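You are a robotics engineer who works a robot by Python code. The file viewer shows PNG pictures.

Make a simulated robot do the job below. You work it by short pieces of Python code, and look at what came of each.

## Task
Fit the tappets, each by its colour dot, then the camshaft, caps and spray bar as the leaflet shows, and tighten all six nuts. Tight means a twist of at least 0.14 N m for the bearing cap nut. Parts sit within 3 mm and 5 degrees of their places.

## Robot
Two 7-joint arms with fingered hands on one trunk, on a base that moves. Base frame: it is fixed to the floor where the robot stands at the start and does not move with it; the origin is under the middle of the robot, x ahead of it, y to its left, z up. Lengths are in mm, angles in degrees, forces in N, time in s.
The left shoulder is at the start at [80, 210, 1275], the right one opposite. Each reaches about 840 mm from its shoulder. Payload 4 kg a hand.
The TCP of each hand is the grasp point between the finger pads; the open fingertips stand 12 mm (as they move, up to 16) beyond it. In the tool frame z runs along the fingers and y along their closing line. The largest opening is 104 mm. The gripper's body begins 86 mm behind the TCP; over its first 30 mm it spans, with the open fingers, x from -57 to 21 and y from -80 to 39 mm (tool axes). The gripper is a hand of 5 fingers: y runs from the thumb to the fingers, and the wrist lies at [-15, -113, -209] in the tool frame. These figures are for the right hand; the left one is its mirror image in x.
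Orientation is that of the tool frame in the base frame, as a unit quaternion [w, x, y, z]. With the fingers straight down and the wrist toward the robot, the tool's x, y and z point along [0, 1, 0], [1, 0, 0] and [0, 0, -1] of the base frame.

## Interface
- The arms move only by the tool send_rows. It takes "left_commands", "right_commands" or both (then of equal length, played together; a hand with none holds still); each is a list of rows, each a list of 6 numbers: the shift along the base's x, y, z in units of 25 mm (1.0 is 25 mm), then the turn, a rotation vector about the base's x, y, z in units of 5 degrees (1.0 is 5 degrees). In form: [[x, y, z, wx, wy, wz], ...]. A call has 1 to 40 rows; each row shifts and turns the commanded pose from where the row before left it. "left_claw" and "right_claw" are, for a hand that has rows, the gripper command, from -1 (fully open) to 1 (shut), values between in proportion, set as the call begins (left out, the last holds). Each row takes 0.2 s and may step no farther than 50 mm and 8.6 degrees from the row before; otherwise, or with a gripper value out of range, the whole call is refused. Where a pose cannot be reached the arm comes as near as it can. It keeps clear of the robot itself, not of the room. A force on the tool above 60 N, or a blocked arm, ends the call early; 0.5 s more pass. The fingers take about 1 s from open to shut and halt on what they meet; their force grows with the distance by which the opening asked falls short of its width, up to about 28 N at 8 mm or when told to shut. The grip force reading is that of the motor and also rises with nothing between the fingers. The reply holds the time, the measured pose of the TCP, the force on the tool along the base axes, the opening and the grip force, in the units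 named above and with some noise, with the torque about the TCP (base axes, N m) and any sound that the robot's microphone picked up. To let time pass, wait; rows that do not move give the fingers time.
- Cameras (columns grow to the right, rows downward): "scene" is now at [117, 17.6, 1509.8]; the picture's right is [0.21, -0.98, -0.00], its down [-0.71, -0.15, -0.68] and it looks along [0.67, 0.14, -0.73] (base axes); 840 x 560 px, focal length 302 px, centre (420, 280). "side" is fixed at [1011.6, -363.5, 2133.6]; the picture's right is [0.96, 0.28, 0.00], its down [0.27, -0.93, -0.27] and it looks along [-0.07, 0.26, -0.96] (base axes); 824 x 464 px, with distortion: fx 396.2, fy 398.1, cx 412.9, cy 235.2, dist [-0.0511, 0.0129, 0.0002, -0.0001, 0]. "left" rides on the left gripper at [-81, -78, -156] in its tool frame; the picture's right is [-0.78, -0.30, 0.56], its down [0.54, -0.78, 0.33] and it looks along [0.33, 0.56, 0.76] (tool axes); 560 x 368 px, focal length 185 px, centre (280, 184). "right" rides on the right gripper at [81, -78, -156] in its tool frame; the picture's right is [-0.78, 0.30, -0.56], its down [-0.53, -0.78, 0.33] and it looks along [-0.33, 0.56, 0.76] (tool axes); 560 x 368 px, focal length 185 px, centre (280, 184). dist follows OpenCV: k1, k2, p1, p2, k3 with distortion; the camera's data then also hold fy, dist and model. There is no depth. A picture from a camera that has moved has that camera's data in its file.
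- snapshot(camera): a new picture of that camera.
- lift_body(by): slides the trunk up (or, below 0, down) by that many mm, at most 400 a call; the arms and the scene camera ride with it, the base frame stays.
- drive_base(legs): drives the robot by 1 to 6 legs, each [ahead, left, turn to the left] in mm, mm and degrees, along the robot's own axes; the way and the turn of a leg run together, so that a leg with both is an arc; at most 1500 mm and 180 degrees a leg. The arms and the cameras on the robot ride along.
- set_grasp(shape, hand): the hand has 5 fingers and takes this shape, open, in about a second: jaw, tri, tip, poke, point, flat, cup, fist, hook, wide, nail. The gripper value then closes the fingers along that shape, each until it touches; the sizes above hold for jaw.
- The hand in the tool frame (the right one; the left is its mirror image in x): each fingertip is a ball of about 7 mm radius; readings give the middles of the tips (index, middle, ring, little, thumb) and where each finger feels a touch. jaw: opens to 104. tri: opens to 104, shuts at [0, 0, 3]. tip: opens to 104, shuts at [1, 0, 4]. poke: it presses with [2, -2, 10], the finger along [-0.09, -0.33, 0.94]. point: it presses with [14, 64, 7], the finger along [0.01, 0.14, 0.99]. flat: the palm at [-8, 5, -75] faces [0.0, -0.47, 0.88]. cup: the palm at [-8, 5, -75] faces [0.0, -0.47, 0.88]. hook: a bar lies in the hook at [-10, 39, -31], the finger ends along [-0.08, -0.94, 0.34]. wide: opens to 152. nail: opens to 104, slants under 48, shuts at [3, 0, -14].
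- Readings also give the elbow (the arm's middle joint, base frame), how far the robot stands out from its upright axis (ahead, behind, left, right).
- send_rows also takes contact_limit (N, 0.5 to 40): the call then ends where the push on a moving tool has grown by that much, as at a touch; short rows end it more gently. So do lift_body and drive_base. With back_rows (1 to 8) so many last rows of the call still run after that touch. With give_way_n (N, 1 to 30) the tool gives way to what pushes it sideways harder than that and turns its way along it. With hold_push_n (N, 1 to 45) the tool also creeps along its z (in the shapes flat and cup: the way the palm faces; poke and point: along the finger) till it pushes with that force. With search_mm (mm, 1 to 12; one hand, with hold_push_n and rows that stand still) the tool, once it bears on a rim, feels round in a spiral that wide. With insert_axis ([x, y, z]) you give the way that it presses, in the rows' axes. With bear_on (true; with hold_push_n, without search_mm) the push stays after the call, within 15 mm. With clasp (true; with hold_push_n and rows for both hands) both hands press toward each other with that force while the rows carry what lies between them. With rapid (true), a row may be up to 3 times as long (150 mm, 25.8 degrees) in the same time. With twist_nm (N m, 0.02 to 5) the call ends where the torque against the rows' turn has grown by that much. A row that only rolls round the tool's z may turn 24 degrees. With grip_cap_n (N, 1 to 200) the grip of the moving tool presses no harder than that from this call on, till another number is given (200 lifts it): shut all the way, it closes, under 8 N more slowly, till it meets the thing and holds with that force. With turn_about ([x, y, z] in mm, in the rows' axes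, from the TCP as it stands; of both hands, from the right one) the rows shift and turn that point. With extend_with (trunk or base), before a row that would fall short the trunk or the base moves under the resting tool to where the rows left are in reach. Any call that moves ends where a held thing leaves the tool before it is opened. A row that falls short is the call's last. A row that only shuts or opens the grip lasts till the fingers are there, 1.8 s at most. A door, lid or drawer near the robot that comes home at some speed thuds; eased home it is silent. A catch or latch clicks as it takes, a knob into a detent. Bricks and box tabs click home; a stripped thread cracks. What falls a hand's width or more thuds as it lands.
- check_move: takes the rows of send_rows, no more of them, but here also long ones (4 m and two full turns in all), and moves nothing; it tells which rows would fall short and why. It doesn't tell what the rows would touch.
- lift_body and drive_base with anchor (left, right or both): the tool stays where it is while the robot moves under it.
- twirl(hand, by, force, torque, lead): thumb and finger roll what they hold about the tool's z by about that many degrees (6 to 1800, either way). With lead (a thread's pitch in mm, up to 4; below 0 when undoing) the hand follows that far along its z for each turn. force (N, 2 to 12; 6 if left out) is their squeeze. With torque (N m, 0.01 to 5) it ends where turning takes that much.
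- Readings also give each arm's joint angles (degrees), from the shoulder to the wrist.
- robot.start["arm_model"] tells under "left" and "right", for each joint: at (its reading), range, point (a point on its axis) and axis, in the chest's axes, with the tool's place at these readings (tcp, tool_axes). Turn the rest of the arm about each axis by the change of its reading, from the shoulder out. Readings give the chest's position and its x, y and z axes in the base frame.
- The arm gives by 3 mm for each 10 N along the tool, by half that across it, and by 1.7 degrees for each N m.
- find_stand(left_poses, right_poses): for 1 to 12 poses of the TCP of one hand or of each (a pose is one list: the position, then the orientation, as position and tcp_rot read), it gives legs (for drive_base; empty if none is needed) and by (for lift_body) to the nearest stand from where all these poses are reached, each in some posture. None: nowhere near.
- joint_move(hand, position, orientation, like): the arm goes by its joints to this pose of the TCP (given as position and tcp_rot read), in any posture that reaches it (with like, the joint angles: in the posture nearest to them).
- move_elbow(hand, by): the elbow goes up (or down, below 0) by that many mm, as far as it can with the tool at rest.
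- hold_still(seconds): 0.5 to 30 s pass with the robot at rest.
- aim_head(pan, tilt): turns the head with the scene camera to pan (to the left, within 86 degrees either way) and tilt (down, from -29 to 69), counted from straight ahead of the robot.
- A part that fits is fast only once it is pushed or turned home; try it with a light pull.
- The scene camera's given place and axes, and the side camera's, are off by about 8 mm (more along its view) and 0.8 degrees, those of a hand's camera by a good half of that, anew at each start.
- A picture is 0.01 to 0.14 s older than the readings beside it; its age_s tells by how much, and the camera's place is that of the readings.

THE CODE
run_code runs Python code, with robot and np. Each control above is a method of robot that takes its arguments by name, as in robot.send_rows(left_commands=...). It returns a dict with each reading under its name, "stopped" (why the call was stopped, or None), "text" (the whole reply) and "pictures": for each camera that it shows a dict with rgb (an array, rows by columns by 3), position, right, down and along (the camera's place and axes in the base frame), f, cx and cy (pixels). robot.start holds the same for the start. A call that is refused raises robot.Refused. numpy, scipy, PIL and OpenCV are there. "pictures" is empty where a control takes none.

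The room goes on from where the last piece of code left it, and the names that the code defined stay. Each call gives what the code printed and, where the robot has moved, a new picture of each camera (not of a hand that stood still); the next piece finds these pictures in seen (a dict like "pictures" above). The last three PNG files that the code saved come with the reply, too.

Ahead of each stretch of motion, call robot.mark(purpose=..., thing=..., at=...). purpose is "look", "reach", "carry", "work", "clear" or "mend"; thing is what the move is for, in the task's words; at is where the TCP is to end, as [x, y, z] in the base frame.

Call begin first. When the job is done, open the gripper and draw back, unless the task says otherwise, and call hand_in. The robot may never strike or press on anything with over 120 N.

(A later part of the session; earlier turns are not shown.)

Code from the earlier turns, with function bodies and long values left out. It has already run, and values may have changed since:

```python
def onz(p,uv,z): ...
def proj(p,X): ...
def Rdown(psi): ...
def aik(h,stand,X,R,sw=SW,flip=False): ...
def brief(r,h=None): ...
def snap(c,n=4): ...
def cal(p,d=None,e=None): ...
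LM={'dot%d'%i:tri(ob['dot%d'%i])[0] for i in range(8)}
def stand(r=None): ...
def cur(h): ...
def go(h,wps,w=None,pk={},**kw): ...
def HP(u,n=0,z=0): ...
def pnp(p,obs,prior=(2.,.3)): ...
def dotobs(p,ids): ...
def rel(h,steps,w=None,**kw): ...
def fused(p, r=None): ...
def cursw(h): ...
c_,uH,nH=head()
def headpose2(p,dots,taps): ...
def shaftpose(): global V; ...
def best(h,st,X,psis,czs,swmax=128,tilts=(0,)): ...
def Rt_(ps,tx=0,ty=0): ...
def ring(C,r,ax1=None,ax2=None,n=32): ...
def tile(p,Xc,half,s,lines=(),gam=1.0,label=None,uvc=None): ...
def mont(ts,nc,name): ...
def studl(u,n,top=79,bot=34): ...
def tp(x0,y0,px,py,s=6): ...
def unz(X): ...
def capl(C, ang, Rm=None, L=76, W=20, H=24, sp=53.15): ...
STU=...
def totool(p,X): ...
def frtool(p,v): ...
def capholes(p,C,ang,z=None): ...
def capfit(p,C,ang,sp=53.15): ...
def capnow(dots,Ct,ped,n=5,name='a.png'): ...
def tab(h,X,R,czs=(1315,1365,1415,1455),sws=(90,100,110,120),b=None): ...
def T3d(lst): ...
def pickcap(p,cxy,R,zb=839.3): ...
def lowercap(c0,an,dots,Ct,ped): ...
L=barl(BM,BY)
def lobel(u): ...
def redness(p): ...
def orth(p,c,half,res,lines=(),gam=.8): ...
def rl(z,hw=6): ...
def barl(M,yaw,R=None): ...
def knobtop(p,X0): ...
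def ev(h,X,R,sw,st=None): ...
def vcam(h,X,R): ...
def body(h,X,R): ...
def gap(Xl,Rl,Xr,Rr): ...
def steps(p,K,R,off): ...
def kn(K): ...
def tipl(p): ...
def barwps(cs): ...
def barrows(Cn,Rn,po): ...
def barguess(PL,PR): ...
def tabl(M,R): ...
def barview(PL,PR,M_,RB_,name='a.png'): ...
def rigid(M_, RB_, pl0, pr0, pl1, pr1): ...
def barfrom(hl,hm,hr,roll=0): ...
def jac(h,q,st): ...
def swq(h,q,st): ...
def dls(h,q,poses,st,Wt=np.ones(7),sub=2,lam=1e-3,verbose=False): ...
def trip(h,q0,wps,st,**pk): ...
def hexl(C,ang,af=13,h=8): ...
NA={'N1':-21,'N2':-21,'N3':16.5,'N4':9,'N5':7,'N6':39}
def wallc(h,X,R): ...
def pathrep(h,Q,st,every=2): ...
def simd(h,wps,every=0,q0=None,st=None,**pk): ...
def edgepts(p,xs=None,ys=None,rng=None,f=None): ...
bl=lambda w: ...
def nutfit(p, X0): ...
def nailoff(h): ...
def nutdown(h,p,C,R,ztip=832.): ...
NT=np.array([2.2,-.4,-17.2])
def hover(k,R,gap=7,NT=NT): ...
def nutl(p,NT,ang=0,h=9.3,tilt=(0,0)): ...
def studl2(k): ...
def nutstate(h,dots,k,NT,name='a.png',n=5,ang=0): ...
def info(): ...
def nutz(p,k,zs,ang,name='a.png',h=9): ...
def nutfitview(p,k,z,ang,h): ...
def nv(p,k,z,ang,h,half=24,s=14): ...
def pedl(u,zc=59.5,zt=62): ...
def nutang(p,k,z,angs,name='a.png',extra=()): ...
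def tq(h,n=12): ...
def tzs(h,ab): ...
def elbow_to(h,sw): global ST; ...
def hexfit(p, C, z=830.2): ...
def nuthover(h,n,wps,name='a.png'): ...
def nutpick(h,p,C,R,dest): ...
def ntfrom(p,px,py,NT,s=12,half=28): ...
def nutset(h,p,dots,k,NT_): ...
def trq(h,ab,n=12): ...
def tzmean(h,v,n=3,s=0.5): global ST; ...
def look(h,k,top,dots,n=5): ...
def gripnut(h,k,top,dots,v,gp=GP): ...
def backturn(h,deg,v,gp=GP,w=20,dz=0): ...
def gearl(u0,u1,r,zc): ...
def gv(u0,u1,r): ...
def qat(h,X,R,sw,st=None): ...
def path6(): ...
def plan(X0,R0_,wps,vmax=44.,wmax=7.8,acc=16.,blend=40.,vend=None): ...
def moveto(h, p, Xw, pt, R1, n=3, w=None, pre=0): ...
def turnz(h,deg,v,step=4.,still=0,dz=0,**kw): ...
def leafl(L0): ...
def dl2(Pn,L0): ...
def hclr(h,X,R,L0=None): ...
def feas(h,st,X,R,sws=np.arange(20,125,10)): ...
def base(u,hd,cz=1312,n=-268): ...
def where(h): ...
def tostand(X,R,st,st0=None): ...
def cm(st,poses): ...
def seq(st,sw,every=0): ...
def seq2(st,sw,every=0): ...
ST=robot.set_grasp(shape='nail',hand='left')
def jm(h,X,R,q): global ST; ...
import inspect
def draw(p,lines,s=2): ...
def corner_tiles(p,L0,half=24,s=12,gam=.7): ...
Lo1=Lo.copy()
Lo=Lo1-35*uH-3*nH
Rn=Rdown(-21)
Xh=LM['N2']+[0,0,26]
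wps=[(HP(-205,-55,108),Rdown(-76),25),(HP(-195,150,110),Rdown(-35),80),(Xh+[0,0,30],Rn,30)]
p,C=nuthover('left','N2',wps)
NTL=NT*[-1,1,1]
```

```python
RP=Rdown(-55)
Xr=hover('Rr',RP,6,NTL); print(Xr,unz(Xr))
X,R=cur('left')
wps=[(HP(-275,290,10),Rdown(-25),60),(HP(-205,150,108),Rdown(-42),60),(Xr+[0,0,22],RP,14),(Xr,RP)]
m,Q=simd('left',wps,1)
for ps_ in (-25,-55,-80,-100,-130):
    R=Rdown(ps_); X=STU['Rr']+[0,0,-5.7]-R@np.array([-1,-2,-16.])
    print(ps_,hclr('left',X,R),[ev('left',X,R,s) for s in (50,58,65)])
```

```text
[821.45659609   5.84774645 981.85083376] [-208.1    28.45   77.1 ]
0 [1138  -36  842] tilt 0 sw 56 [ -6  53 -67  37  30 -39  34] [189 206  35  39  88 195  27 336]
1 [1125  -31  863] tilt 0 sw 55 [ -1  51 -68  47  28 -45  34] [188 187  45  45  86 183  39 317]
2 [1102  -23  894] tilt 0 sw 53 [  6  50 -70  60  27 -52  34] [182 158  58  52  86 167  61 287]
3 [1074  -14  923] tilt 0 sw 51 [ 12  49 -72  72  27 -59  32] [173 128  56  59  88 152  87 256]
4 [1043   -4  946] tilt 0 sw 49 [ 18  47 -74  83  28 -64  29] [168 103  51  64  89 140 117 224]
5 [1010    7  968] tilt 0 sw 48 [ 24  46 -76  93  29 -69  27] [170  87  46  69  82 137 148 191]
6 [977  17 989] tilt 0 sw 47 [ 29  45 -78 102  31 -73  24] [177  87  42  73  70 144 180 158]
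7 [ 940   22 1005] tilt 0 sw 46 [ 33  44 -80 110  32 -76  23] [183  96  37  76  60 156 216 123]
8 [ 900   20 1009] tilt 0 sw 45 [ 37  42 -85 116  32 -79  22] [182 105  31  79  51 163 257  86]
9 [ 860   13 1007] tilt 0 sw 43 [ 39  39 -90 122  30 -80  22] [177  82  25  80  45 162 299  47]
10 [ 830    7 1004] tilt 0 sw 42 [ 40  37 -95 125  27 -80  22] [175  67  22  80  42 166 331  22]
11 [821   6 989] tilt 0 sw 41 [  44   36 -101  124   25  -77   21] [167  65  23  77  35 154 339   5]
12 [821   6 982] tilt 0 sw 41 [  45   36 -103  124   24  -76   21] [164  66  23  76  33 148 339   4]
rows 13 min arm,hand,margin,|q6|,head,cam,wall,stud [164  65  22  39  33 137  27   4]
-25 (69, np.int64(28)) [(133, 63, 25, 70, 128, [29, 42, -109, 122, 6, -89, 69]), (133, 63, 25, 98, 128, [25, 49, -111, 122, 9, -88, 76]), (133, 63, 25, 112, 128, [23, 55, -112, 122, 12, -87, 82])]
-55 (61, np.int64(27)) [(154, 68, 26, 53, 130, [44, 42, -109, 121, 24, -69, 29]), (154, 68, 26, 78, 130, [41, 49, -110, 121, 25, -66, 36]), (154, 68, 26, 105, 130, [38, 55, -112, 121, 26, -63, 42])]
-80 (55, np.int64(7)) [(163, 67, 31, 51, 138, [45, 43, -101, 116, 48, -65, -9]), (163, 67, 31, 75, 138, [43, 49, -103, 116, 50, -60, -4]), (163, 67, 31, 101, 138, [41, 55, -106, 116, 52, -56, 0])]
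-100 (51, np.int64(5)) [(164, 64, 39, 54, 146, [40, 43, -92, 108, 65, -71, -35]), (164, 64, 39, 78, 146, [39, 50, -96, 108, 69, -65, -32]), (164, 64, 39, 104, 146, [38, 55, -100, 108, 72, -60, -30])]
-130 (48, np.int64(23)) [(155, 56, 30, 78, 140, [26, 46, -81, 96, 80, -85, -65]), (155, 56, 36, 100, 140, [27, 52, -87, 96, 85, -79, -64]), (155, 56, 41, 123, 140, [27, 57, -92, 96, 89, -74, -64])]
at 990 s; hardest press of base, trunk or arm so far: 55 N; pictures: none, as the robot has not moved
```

```python
X,R=cur('left')
for sw in (68,75,82):
    q0=qat('left',X,R,sw); m,Q=simd('left',wps,0,q0=q0); print(sw,np.round(q0),round(swq('left',Q[-1],stand())),np.round(Q[-1]))
    E=aik('left',stand(),X,R,[cursw('left'),sw])[2]; print(E[1]-E[0])
```

```text
rows 13 min arm,hand,margin,|q6|,head,cam,wall,stud [164  65  22  37  84 137  26   4]
68 [ -7.  56. -77.  32.  39. -35.  36.] 58 [  39.   51. -107.  124.   28.  -69.   36.]
[11.42202465  4.25506829 15.10066862]
rows 13 min arm,hand,margin,|q6|,head,cam,wall,stud [164  65  22  36 122 137  26   4]
75 [ -7.  58. -84.  32.  43. -34.  39.] 68 [  36.   58. -109.  124.   29.  -65.   44.]
[18.26665063  5.2217209  25.45266778]
rows 13 min arm,hand,margin,|q6|,head,cam,wall,stud [164  65  22  34 134 137  26   4]
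82 [ -7.  60. -91.  32.  48. -32.  41.] 76 [  33.   65. -112.  124.   30.  -61.   51.]
[24.61789746  4.79285018 36.14962727]
at 990 s; hardest press of base, trunk or arm so far: 55 N; pictures: none, as the robot has not moved
```

```python
robot.mark(purpose='carry',thing='bearing cap nut',at=[float(x) for x in Xr])
elbow_to('left',72)
go('left',wps); print('sw',round(cursw('left')),ST.get('left_touch'))
U=snap('left',5); fused(U)
def dotvis(p):
    q=cal(p); return {i:np.round(proj(q,DOTS[i])[0]).astype(int).tolist() for i in range(8)}
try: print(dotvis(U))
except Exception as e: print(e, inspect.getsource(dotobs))
```

```text
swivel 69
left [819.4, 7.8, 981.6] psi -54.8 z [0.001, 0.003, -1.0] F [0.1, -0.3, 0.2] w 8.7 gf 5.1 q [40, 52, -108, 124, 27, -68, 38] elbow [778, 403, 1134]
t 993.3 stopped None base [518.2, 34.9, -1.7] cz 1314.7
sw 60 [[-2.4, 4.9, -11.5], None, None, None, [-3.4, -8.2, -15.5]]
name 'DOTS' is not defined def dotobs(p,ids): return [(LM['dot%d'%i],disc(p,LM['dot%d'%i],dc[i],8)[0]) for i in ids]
at 993 s; hardest press of base, trunk or arm so far: 55 N; pictures: scene, left, side
```

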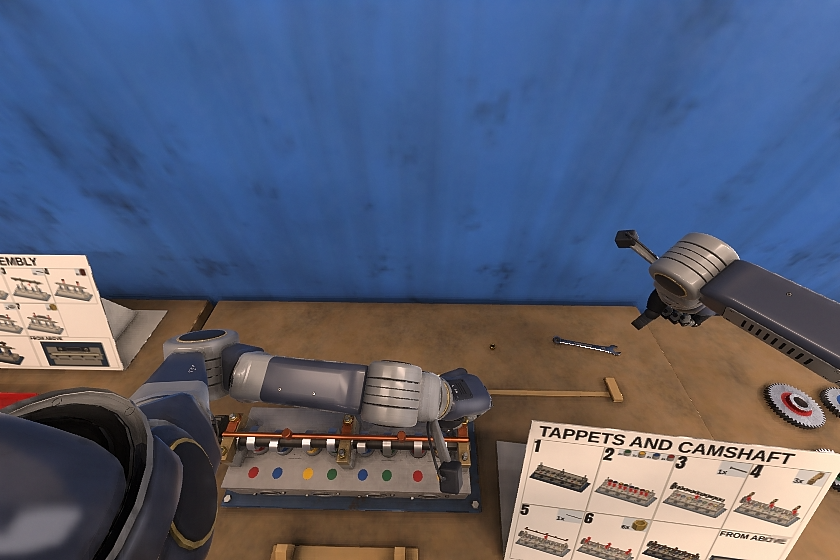

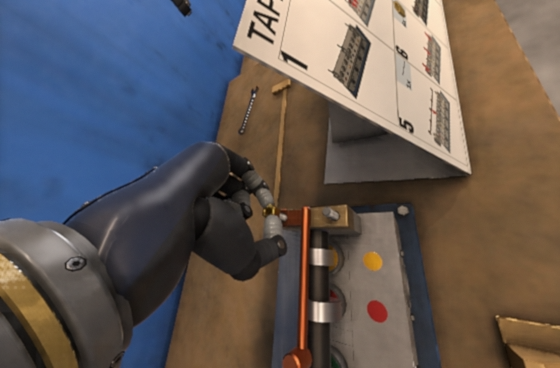

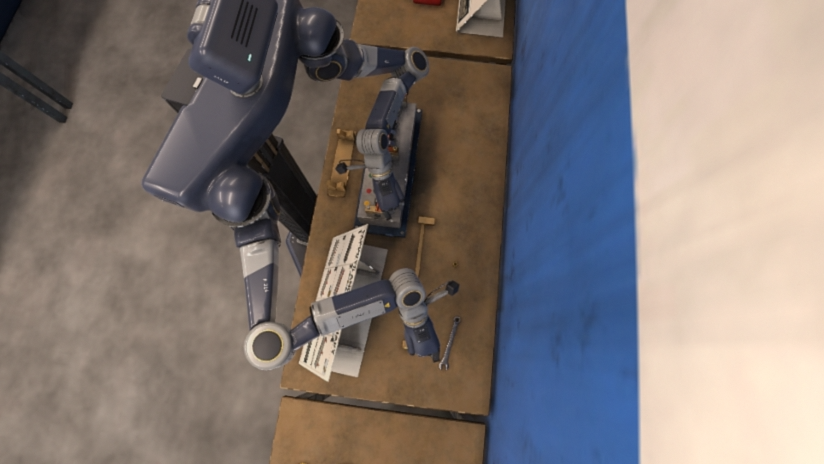

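```python
print({i:np.round(proj(cal(U),LM['dot%d'%i])[0]).astype(int).tolist() for i in range(8)})
U,d=nutstate('left',[6,7],'Rr',NTL)
mont([tile(U,STU['Rf'],24,14,L,.6) for L in ([],studl2('Rf'))],2,'b.png')
```

```text
{0: [456, 1195], 1: [433, 936], 2: [413, 712], 3: [401, 585], 4: [390, 462], 5: [383, 387], 6: [376, 309], 7: [372, 260]}
0.01 nut top over the stud top (u,n,z) [ 1.2  -1.87 14.12] tilt [0.1 0.1]
at 993 s; hardest press of base, trunk or arm so far: 55 N; pictures: a.png, b.png
```

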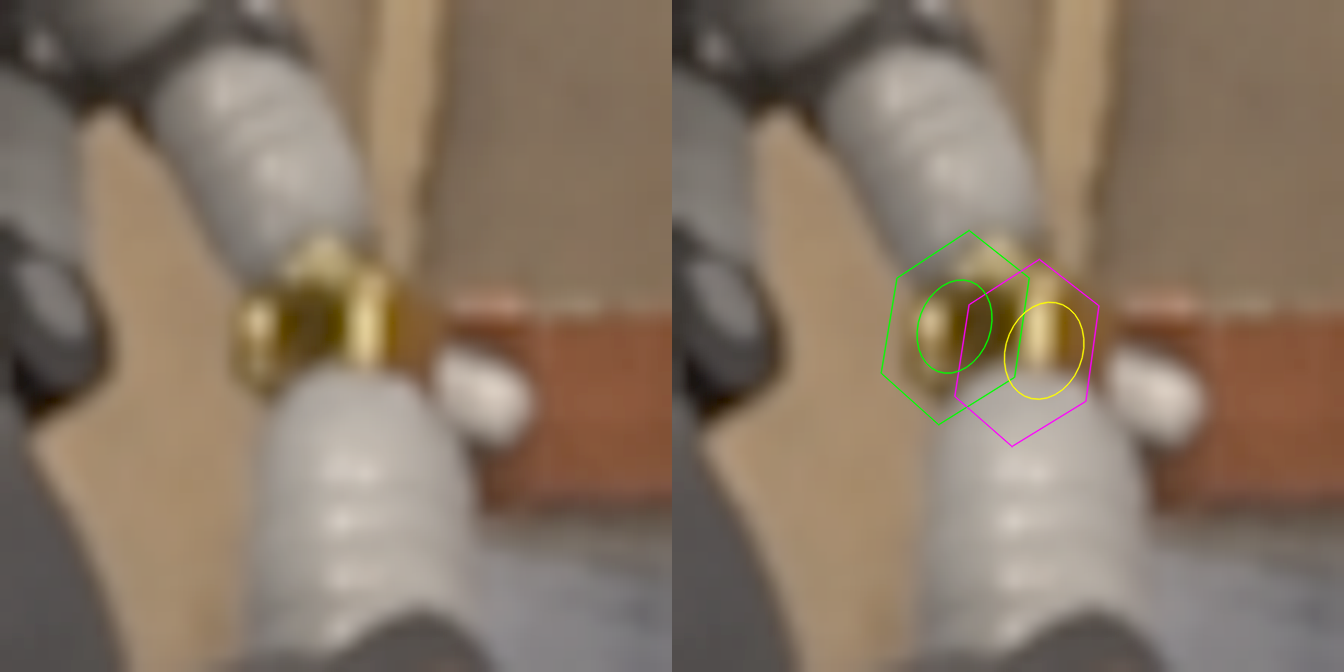

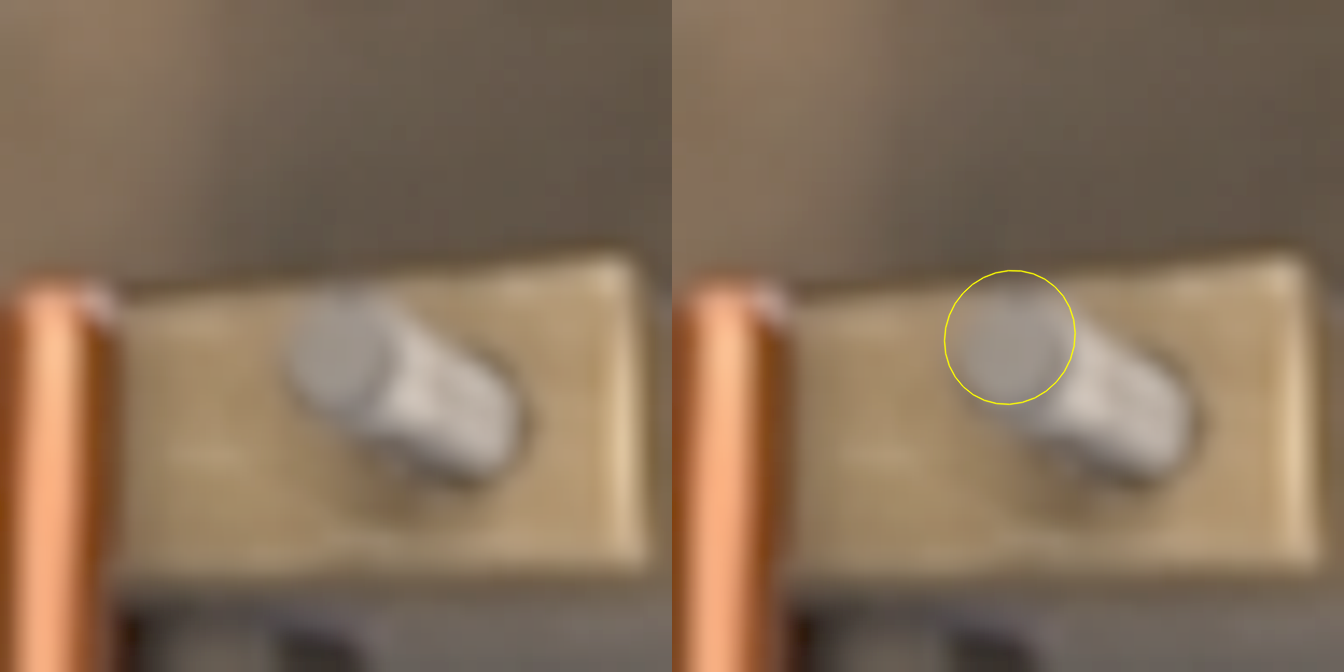

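```python
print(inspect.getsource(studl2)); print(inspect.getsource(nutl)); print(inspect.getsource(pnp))
NT2=ntfrom(U,308,322,NTL); print(NT2)
th=np.linspace(0,2*np.pi,40)
def ring(C,r): return np.array(C)+np.c_[r*np.cos(th),r*np.sin(th),0*th]
def ball(p,v,r=7):
    C=frtool(p,v); q=cal(p); a=C-q['position']; a/=np.linalg.norm(a); e1=np.cross(a,[0,0,1.]); e1/=np.linalg.norm(e1); e2=np.cross(a,e1)
    return C+r*(np.outer(np.cos(th),e1)+np.outer(np.sin(th),e2))
tips=[ST['left_fingertips'][i] for i in (0,4)]; print(tips)
L=[(ring(STU['Rr']+[0,0,-15],3.4),(0,255,255)),(ring(STU['Rr'],3.4),(255,255,0))]+[(ball(U,v),(255,0,0)) for v in tips]+nutl(U,NT2)
L2=[(ring(STU['Rf']+[0,0,-19.3],3.4),(0,255,255)),(ring(STU['Rf'],3.4),(255,255,0))]
mont([tile(U,STU['Rr'],22,16,l,.6) for l in ([],L)]+[tile(U,STU['Rf'],22,16,l,.6) for l in ([],L2)],2,'a.png')
```

```text
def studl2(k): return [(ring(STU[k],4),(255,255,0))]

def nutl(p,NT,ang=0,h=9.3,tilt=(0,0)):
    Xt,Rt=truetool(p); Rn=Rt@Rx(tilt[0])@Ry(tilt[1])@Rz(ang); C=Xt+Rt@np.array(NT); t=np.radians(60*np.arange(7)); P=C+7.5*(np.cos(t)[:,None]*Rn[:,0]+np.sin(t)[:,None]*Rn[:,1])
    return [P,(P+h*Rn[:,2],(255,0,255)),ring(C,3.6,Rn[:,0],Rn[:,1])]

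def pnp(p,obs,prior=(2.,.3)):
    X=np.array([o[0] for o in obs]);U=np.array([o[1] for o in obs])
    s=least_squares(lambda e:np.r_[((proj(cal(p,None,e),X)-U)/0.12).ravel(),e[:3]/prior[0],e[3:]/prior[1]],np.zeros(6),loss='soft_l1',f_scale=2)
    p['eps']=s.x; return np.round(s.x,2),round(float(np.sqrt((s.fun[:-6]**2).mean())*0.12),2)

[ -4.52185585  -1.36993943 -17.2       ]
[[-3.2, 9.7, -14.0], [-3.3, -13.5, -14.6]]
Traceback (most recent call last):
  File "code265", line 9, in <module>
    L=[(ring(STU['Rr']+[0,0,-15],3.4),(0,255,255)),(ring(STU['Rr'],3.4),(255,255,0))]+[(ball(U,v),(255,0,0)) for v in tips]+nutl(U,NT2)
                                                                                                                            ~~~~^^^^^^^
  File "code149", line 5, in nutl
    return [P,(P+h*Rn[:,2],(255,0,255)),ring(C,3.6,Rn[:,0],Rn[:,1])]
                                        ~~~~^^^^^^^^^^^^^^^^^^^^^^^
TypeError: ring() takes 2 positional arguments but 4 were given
at 993 s; hardest press of base, trunk or arm so far: 55 N; pictures: none, as the robot has not moved
```

```python
def ring(C,r,a=(1,0,0),b=(0,1,0)):
    t=np.linspace(0,2*np.pi,40); return np.array(C,float)+r*(np.outer(np.cos(t),a)+np.outer(np.sin(t),b))
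import types
for n,f in list(globals().items()):
    if isinstance(f,types.FunctionType):
        names=set(f.__code__.co_names)
        for c in f.__code__.co_consts:
            if isinstance(c,types.CodeType): names|=set(c.co_names)
        u=names&{'th','ring','ball','draw','L2','tips','E','P','Ls','Lm'}
        if u: print(n,u)
L=[(ring(STU['Rr']+[0,0,-15],3.4),(0,255,255)),(ring(STU['Rr'],3.4),(255,255,0))]+[(ball(U,v),(255,0,0)) for v in tips]+nutl(U,NT2)
L2=[(ring(STU['Rf']+[0,0,-19.3],3.4),(0,255,255)),(ring(STU['Rf'],3.4),(255,255,0))]
mont([tile(U,STU['Rr'],22,16,l,.6) for l in ([],L)]+[tile(U,STU['Rf'],22,16,l,.6) for l in ([],L2)],2,'a.png')
```

```text
studl {'ring'}
capl {'ring'}
capnow {'ring'}
barl {'ring'}
lobel {'ring'}
kn {'ring'}
tipl {'ring'}
tabl {'ring'}
barview {'ring'}
nutl {'ring'}
studl2 {'ring'}
pedl {'ring'}
gearl {'ring'}
ball {'th'}
at 993 s; hardest press of base, trunk or arm so far: 55 N; pictures: a.png
```

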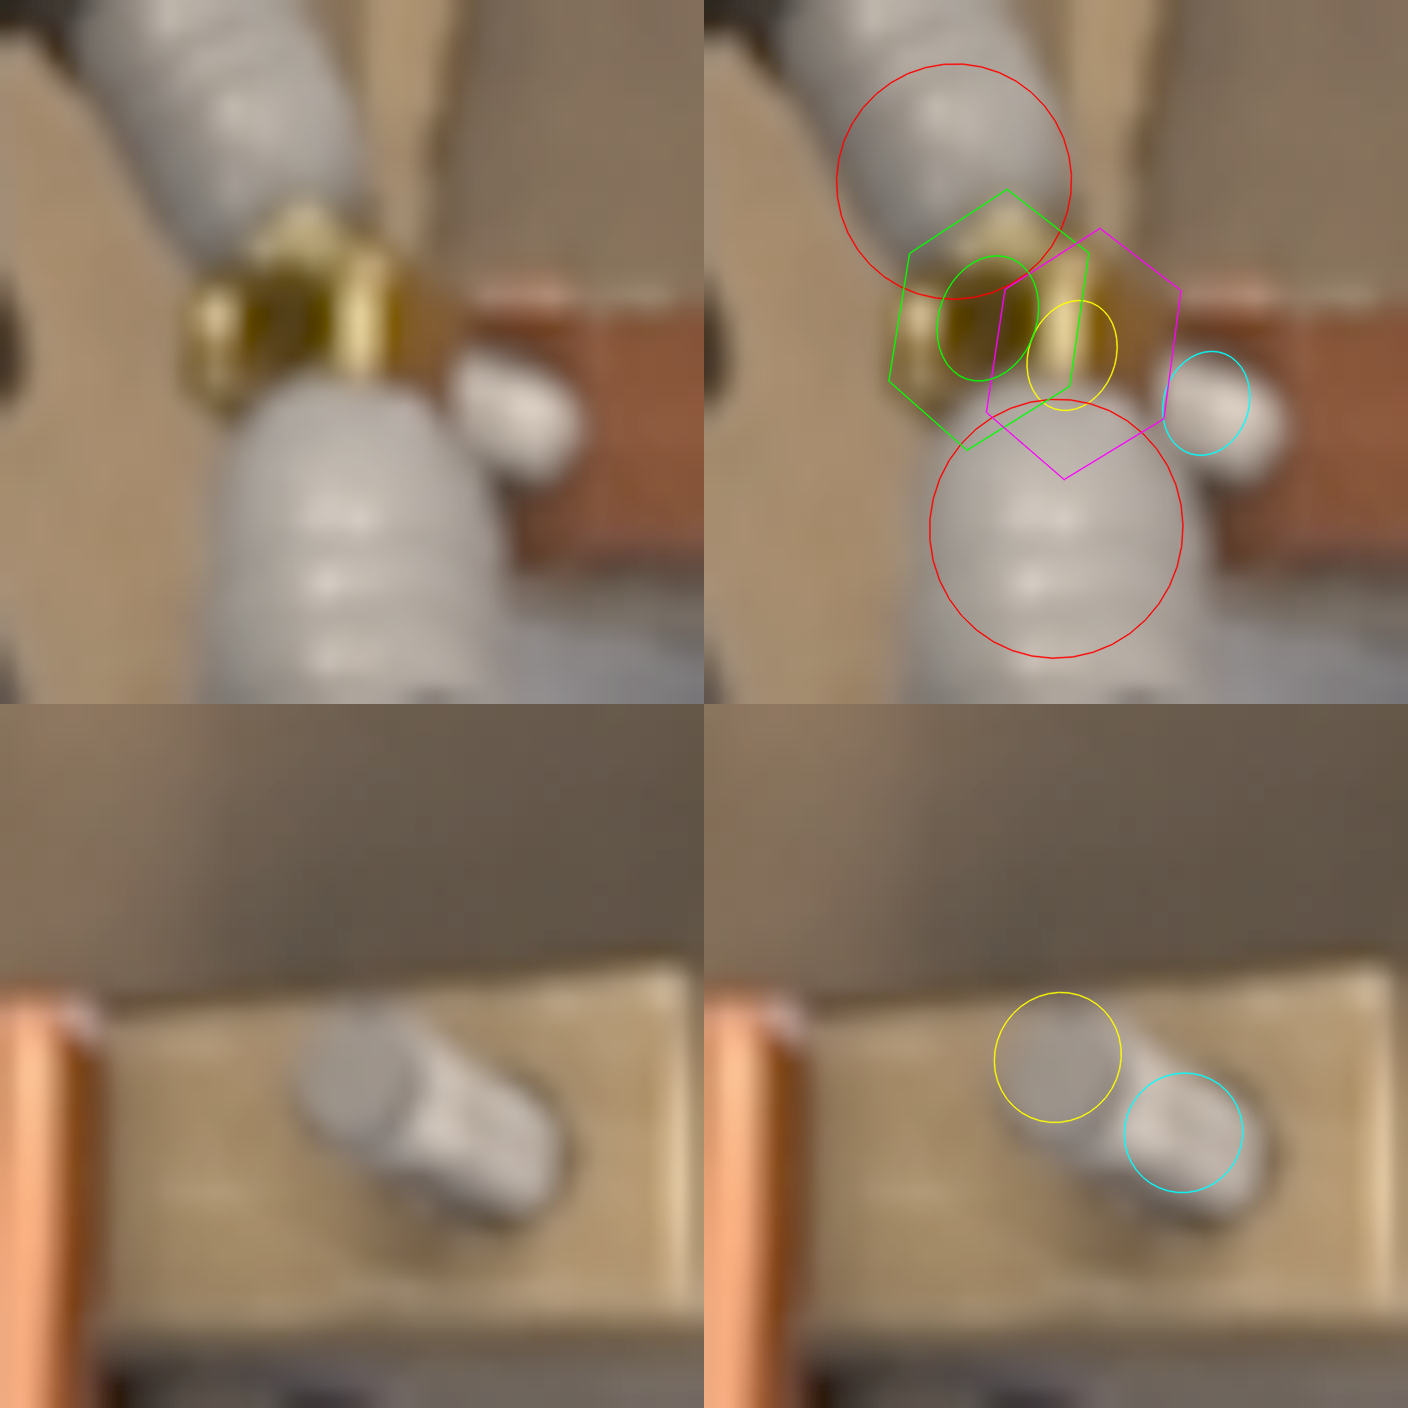

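```python
STU0={k:v.copy() for k,v in STU.items()}
q=cal(U)
for k,s in (('Rf',[.6,1.1]),('Rr',[.9,1.15])):
    STU[k]=onz(q,proj(q,STU0[k])[0]+s,STU0[k][2]); print(k,np.round(unz(STU[k])-unz(STU0[k]),2))
print(np.round(unz(frtool(U,NT2))-unz(STU['Rr']),2))
U,ok=nutset('left',U,[6,7],'Rr',NT2); print(ok)
```

```text
Rf [ 0.95 -0.5   0.  ]
Rr [ 1.19 -1.22  0.  ]
[-0.14 -3.16 14.12]
0.01 nut top over the stud top (u,n,z) [-1.91  0.54 10.93] tilt [ 0.  -0.1]
False
at 994 s; hardest press of base, trunk or arm so far: 55 N; pictures: scene, left, side
```

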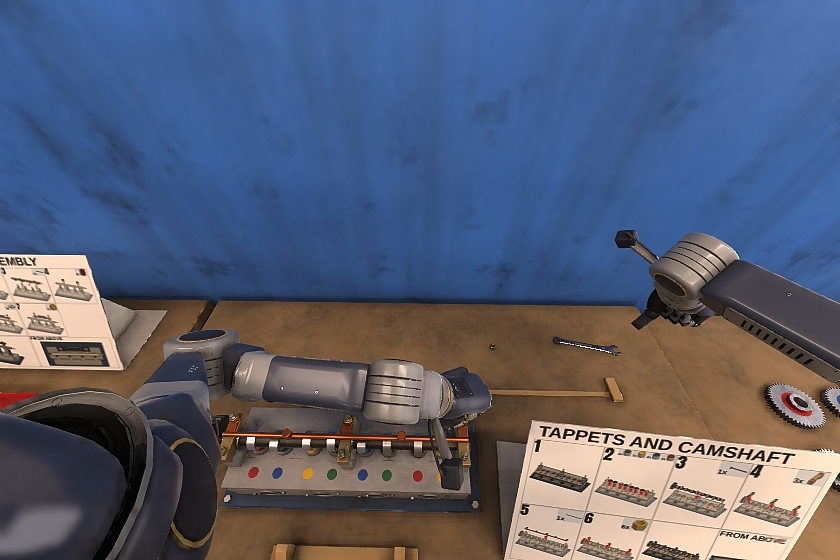

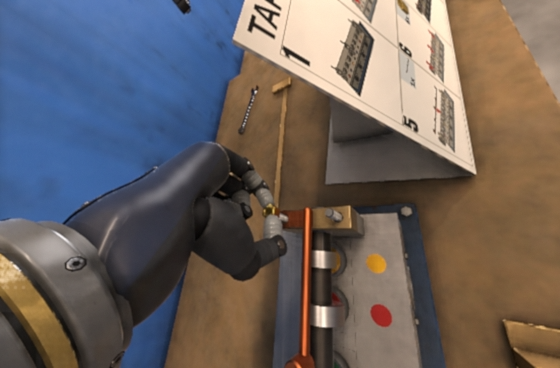

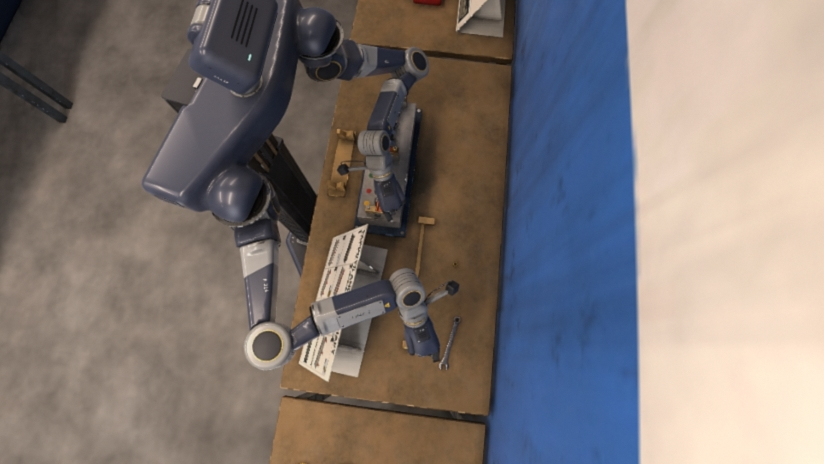

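```python
U,d=nutstate('left',[6,7],'Rr',NT2,None); brief(U['reply'],'left') if 'left_position' in U['reply'] else None
def pedview(U,NT_,name='a.png'):
    L=[(ring(STU['Rr']+[0,0,-15],4),(0,255,255)),(ring(STU['Rr'],4),(255,255,0))]+nutl(U,NT_)
    L2=[(ring(STU['Rf']+[0,0,-19.3],4),(0,255,255)),(ring(STU['Rf'],4),(255,255,0))]
    mont([tile(U,STU['Rr'],22,16,l,.6) for l in ([],L)]+[tile(U,STU['Rf'],22,16,l,.6) for l in ([],L2)],2,name)
pedview(U,NT2)
```

```text
0.01 nut top over the stud top (u,n,z) [-1.9   0.55 10.93] tilt [ 0.  -0.1]
at 994 s; hardest press of base, trunk or arm so far: 55 N; pictures: a.png
```

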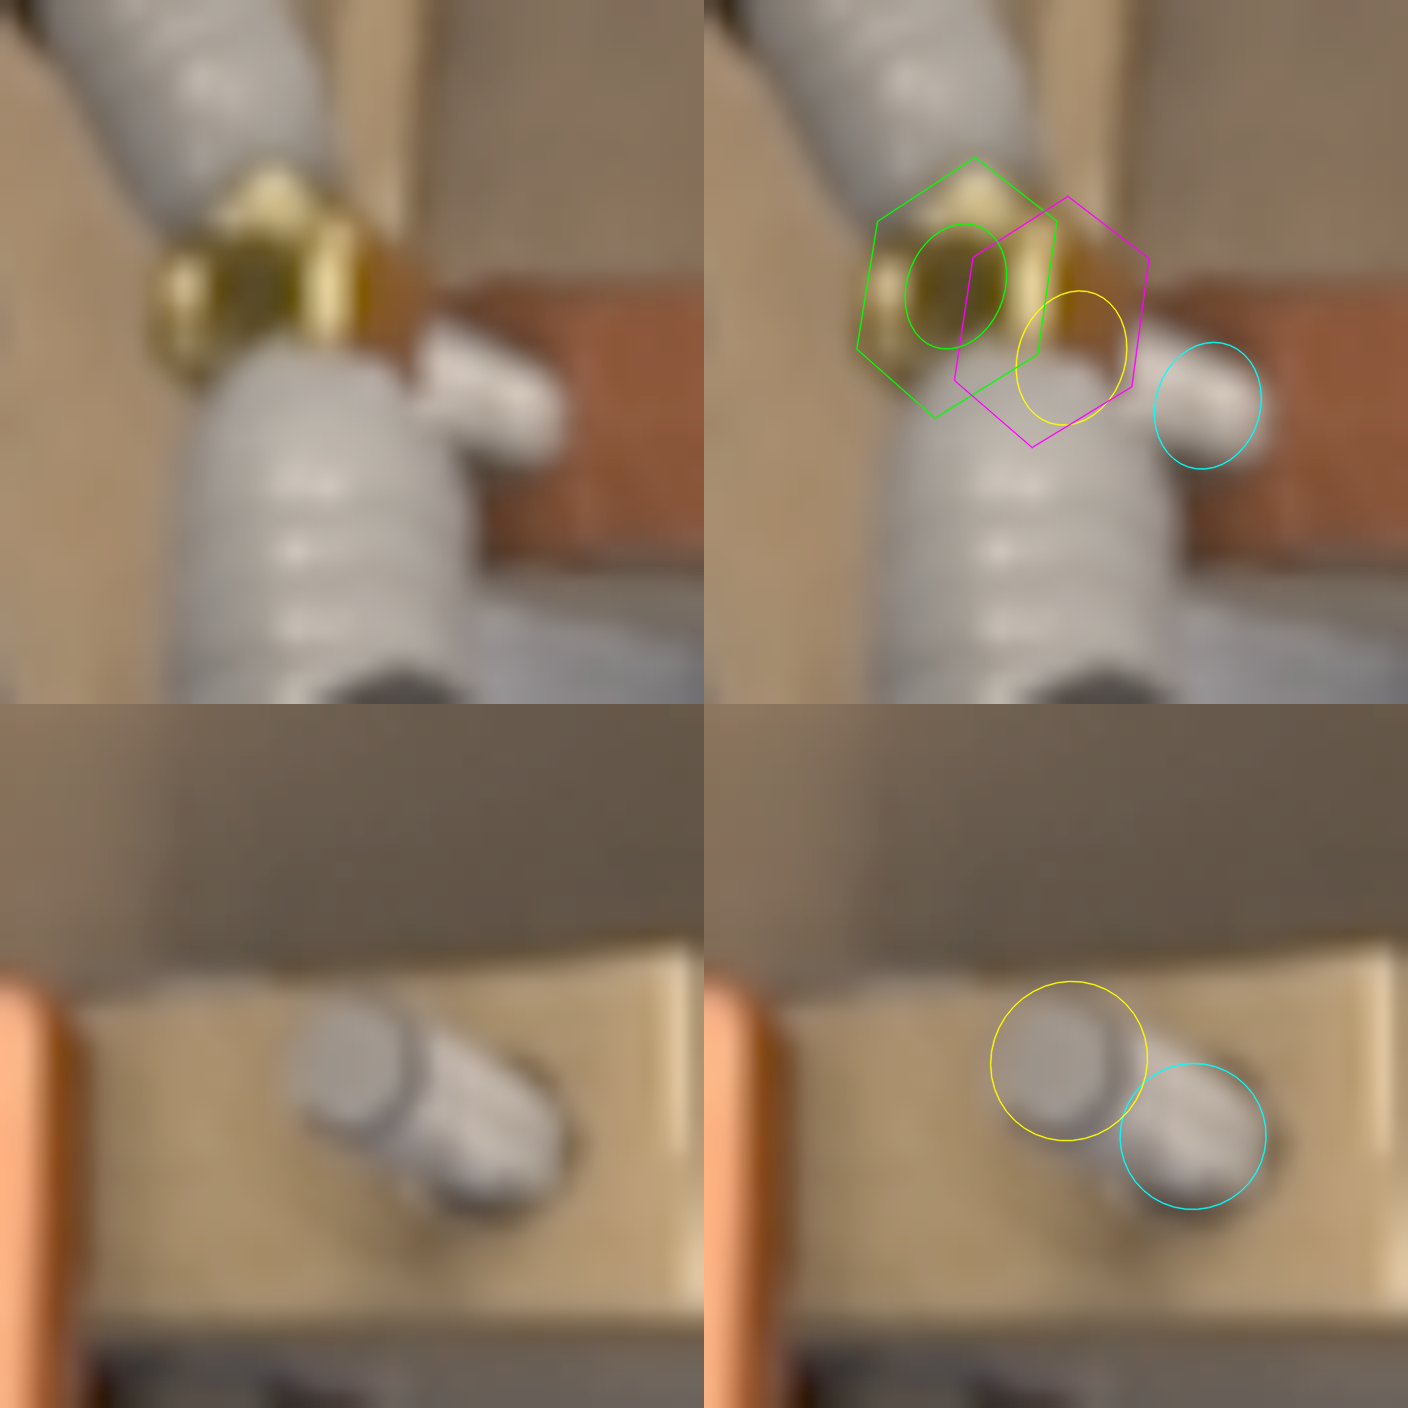

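```python
rel('left',[[d[0],d[1],-.4],[0,0,0]])
U,d=nutstate('left',[6,7],'Rr',NT2,None)
if np.hypot(*d[:2])<1.3:
    rel('left',[[d[0]*.8,d[1]*.8,-.5]]+[[0,0,0]]*6,hold_push_n=2); brief(ST,'left'); print(ST.get('left_touch'))
    U,d=nutstate('left',[6,7],'Rr',NT2,None)
pedview(U,NT2)
```

```text
0.01 nut top over the stud top (u,n,z) [ 0.26  0.49 11.09] tilt [0.  0.1]
left [822.5, 8.5, 976.3] psi -54.8 z [0.0, 0.0, -1.0] F [1.1, -1.5, 2.3] w 9.2 gf 5.2 q [40, 52, -109, 124, 27, -67, 37] elbow [777, 405, 1133]
t 996.1 stopped None base [518.2, 34.9, -1.7] cz 1314.7
[[-2.1, 4.8, -11.9], None, None, None, [-3.1, -8.1, -14.6]]
0.01 nut top over the stud top (u,n,z) [-0.16  0.21  9.65] tilt [0.  0.2]
at 996 s; hardest press of base, trunk or arm so far: 55 N; pictures: scene, side, a.png
```

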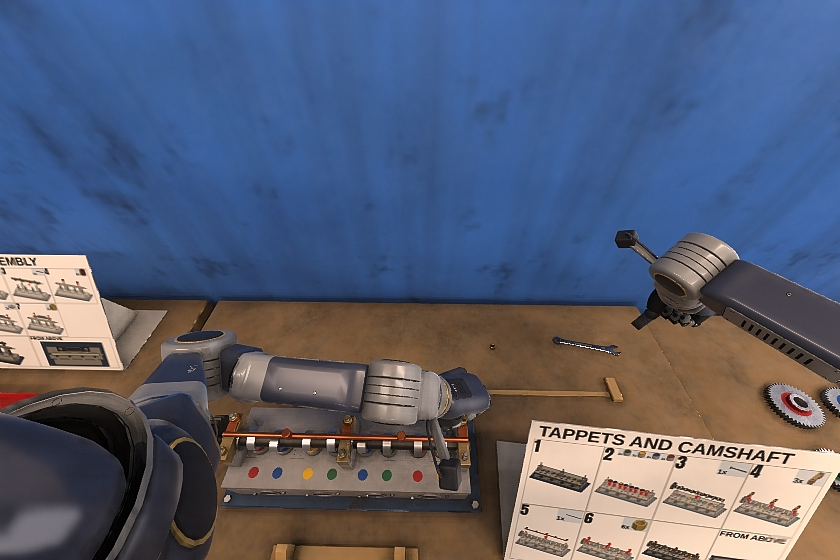

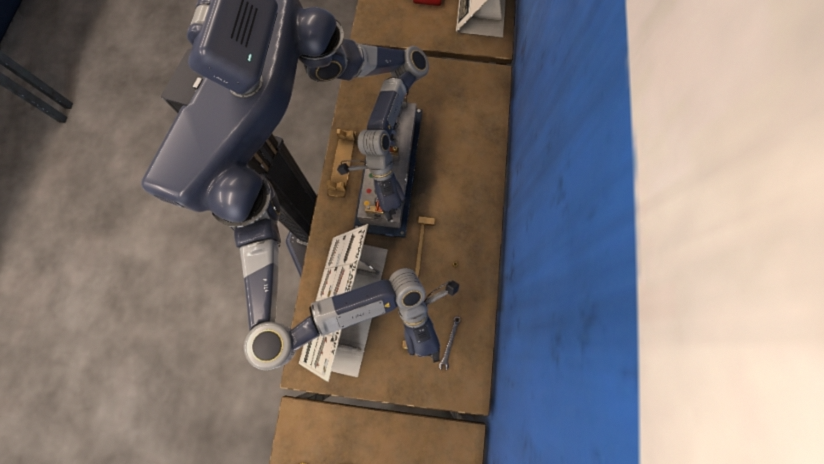

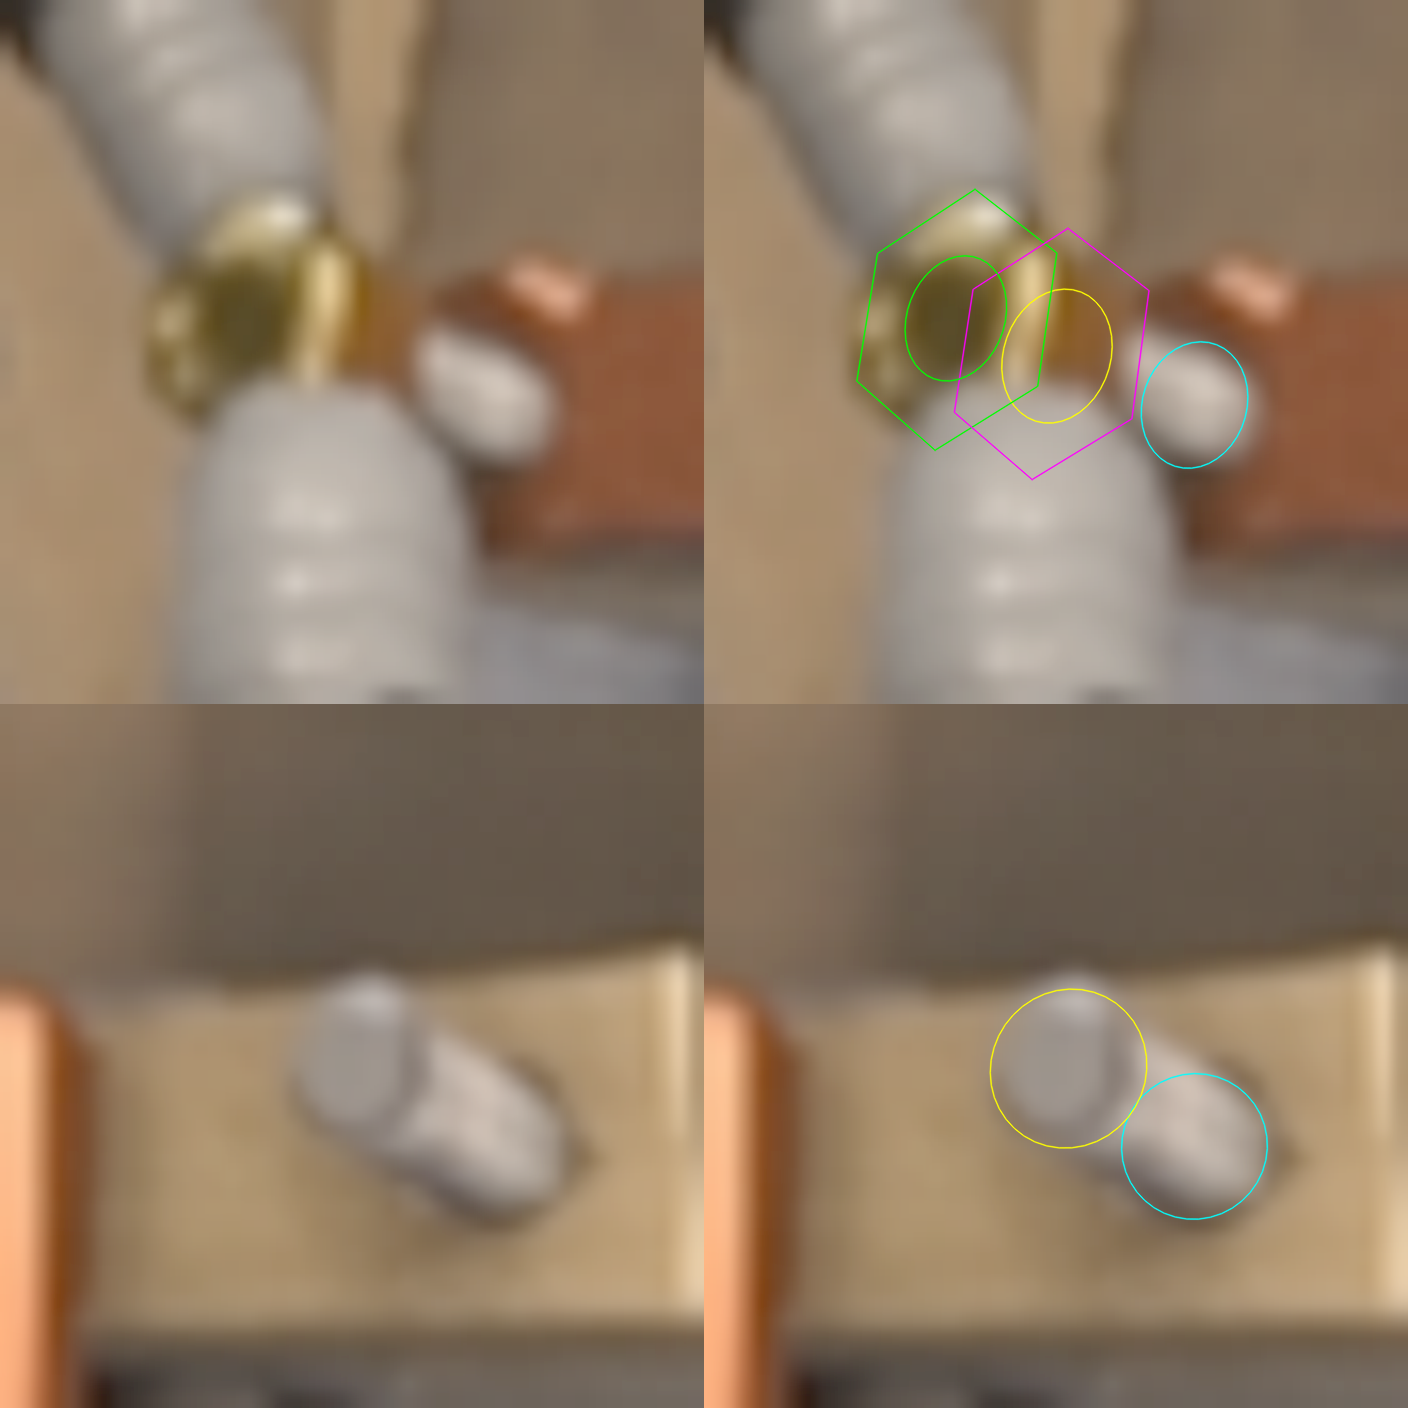

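```python
e=-uH*.3+nH*.1
rel('left',[[e[0],e[1],-2]]+[[0,0,-2]]*2+[[0,0,0]]*3,hold_push_n=2); brief(ST,'left'); print(ST.get('left_touch'))
U,d=nutstate('left',[6,7],'Rr',NT2,None); pedview(U,NT2)
```

```text
left [822.6, 7.7, 970.4] psi -54.8 z [0.0, 0.0, -1.0] F [0.9, -0.2, 0.3] w 9.2 gf 4.9 q [41, 51, -110, 123, 26, -66, 37] elbow [775, 406, 1130]
t 997.6 stopped None base [518.2, 34.9, -1.7] cz 1314.7
[[-1.6, 5.1, -12.4], None, None, None, [-4.1, -8.3, -15.1]]
0.01 nut top over the stud top (u,n,z) [-0.34  0.24  2.88] tilt [ 0. -0.]
at 998 s; hardest press of base, trunk or arm so far: 55 N; pictures: scene, left, side, a.png
```

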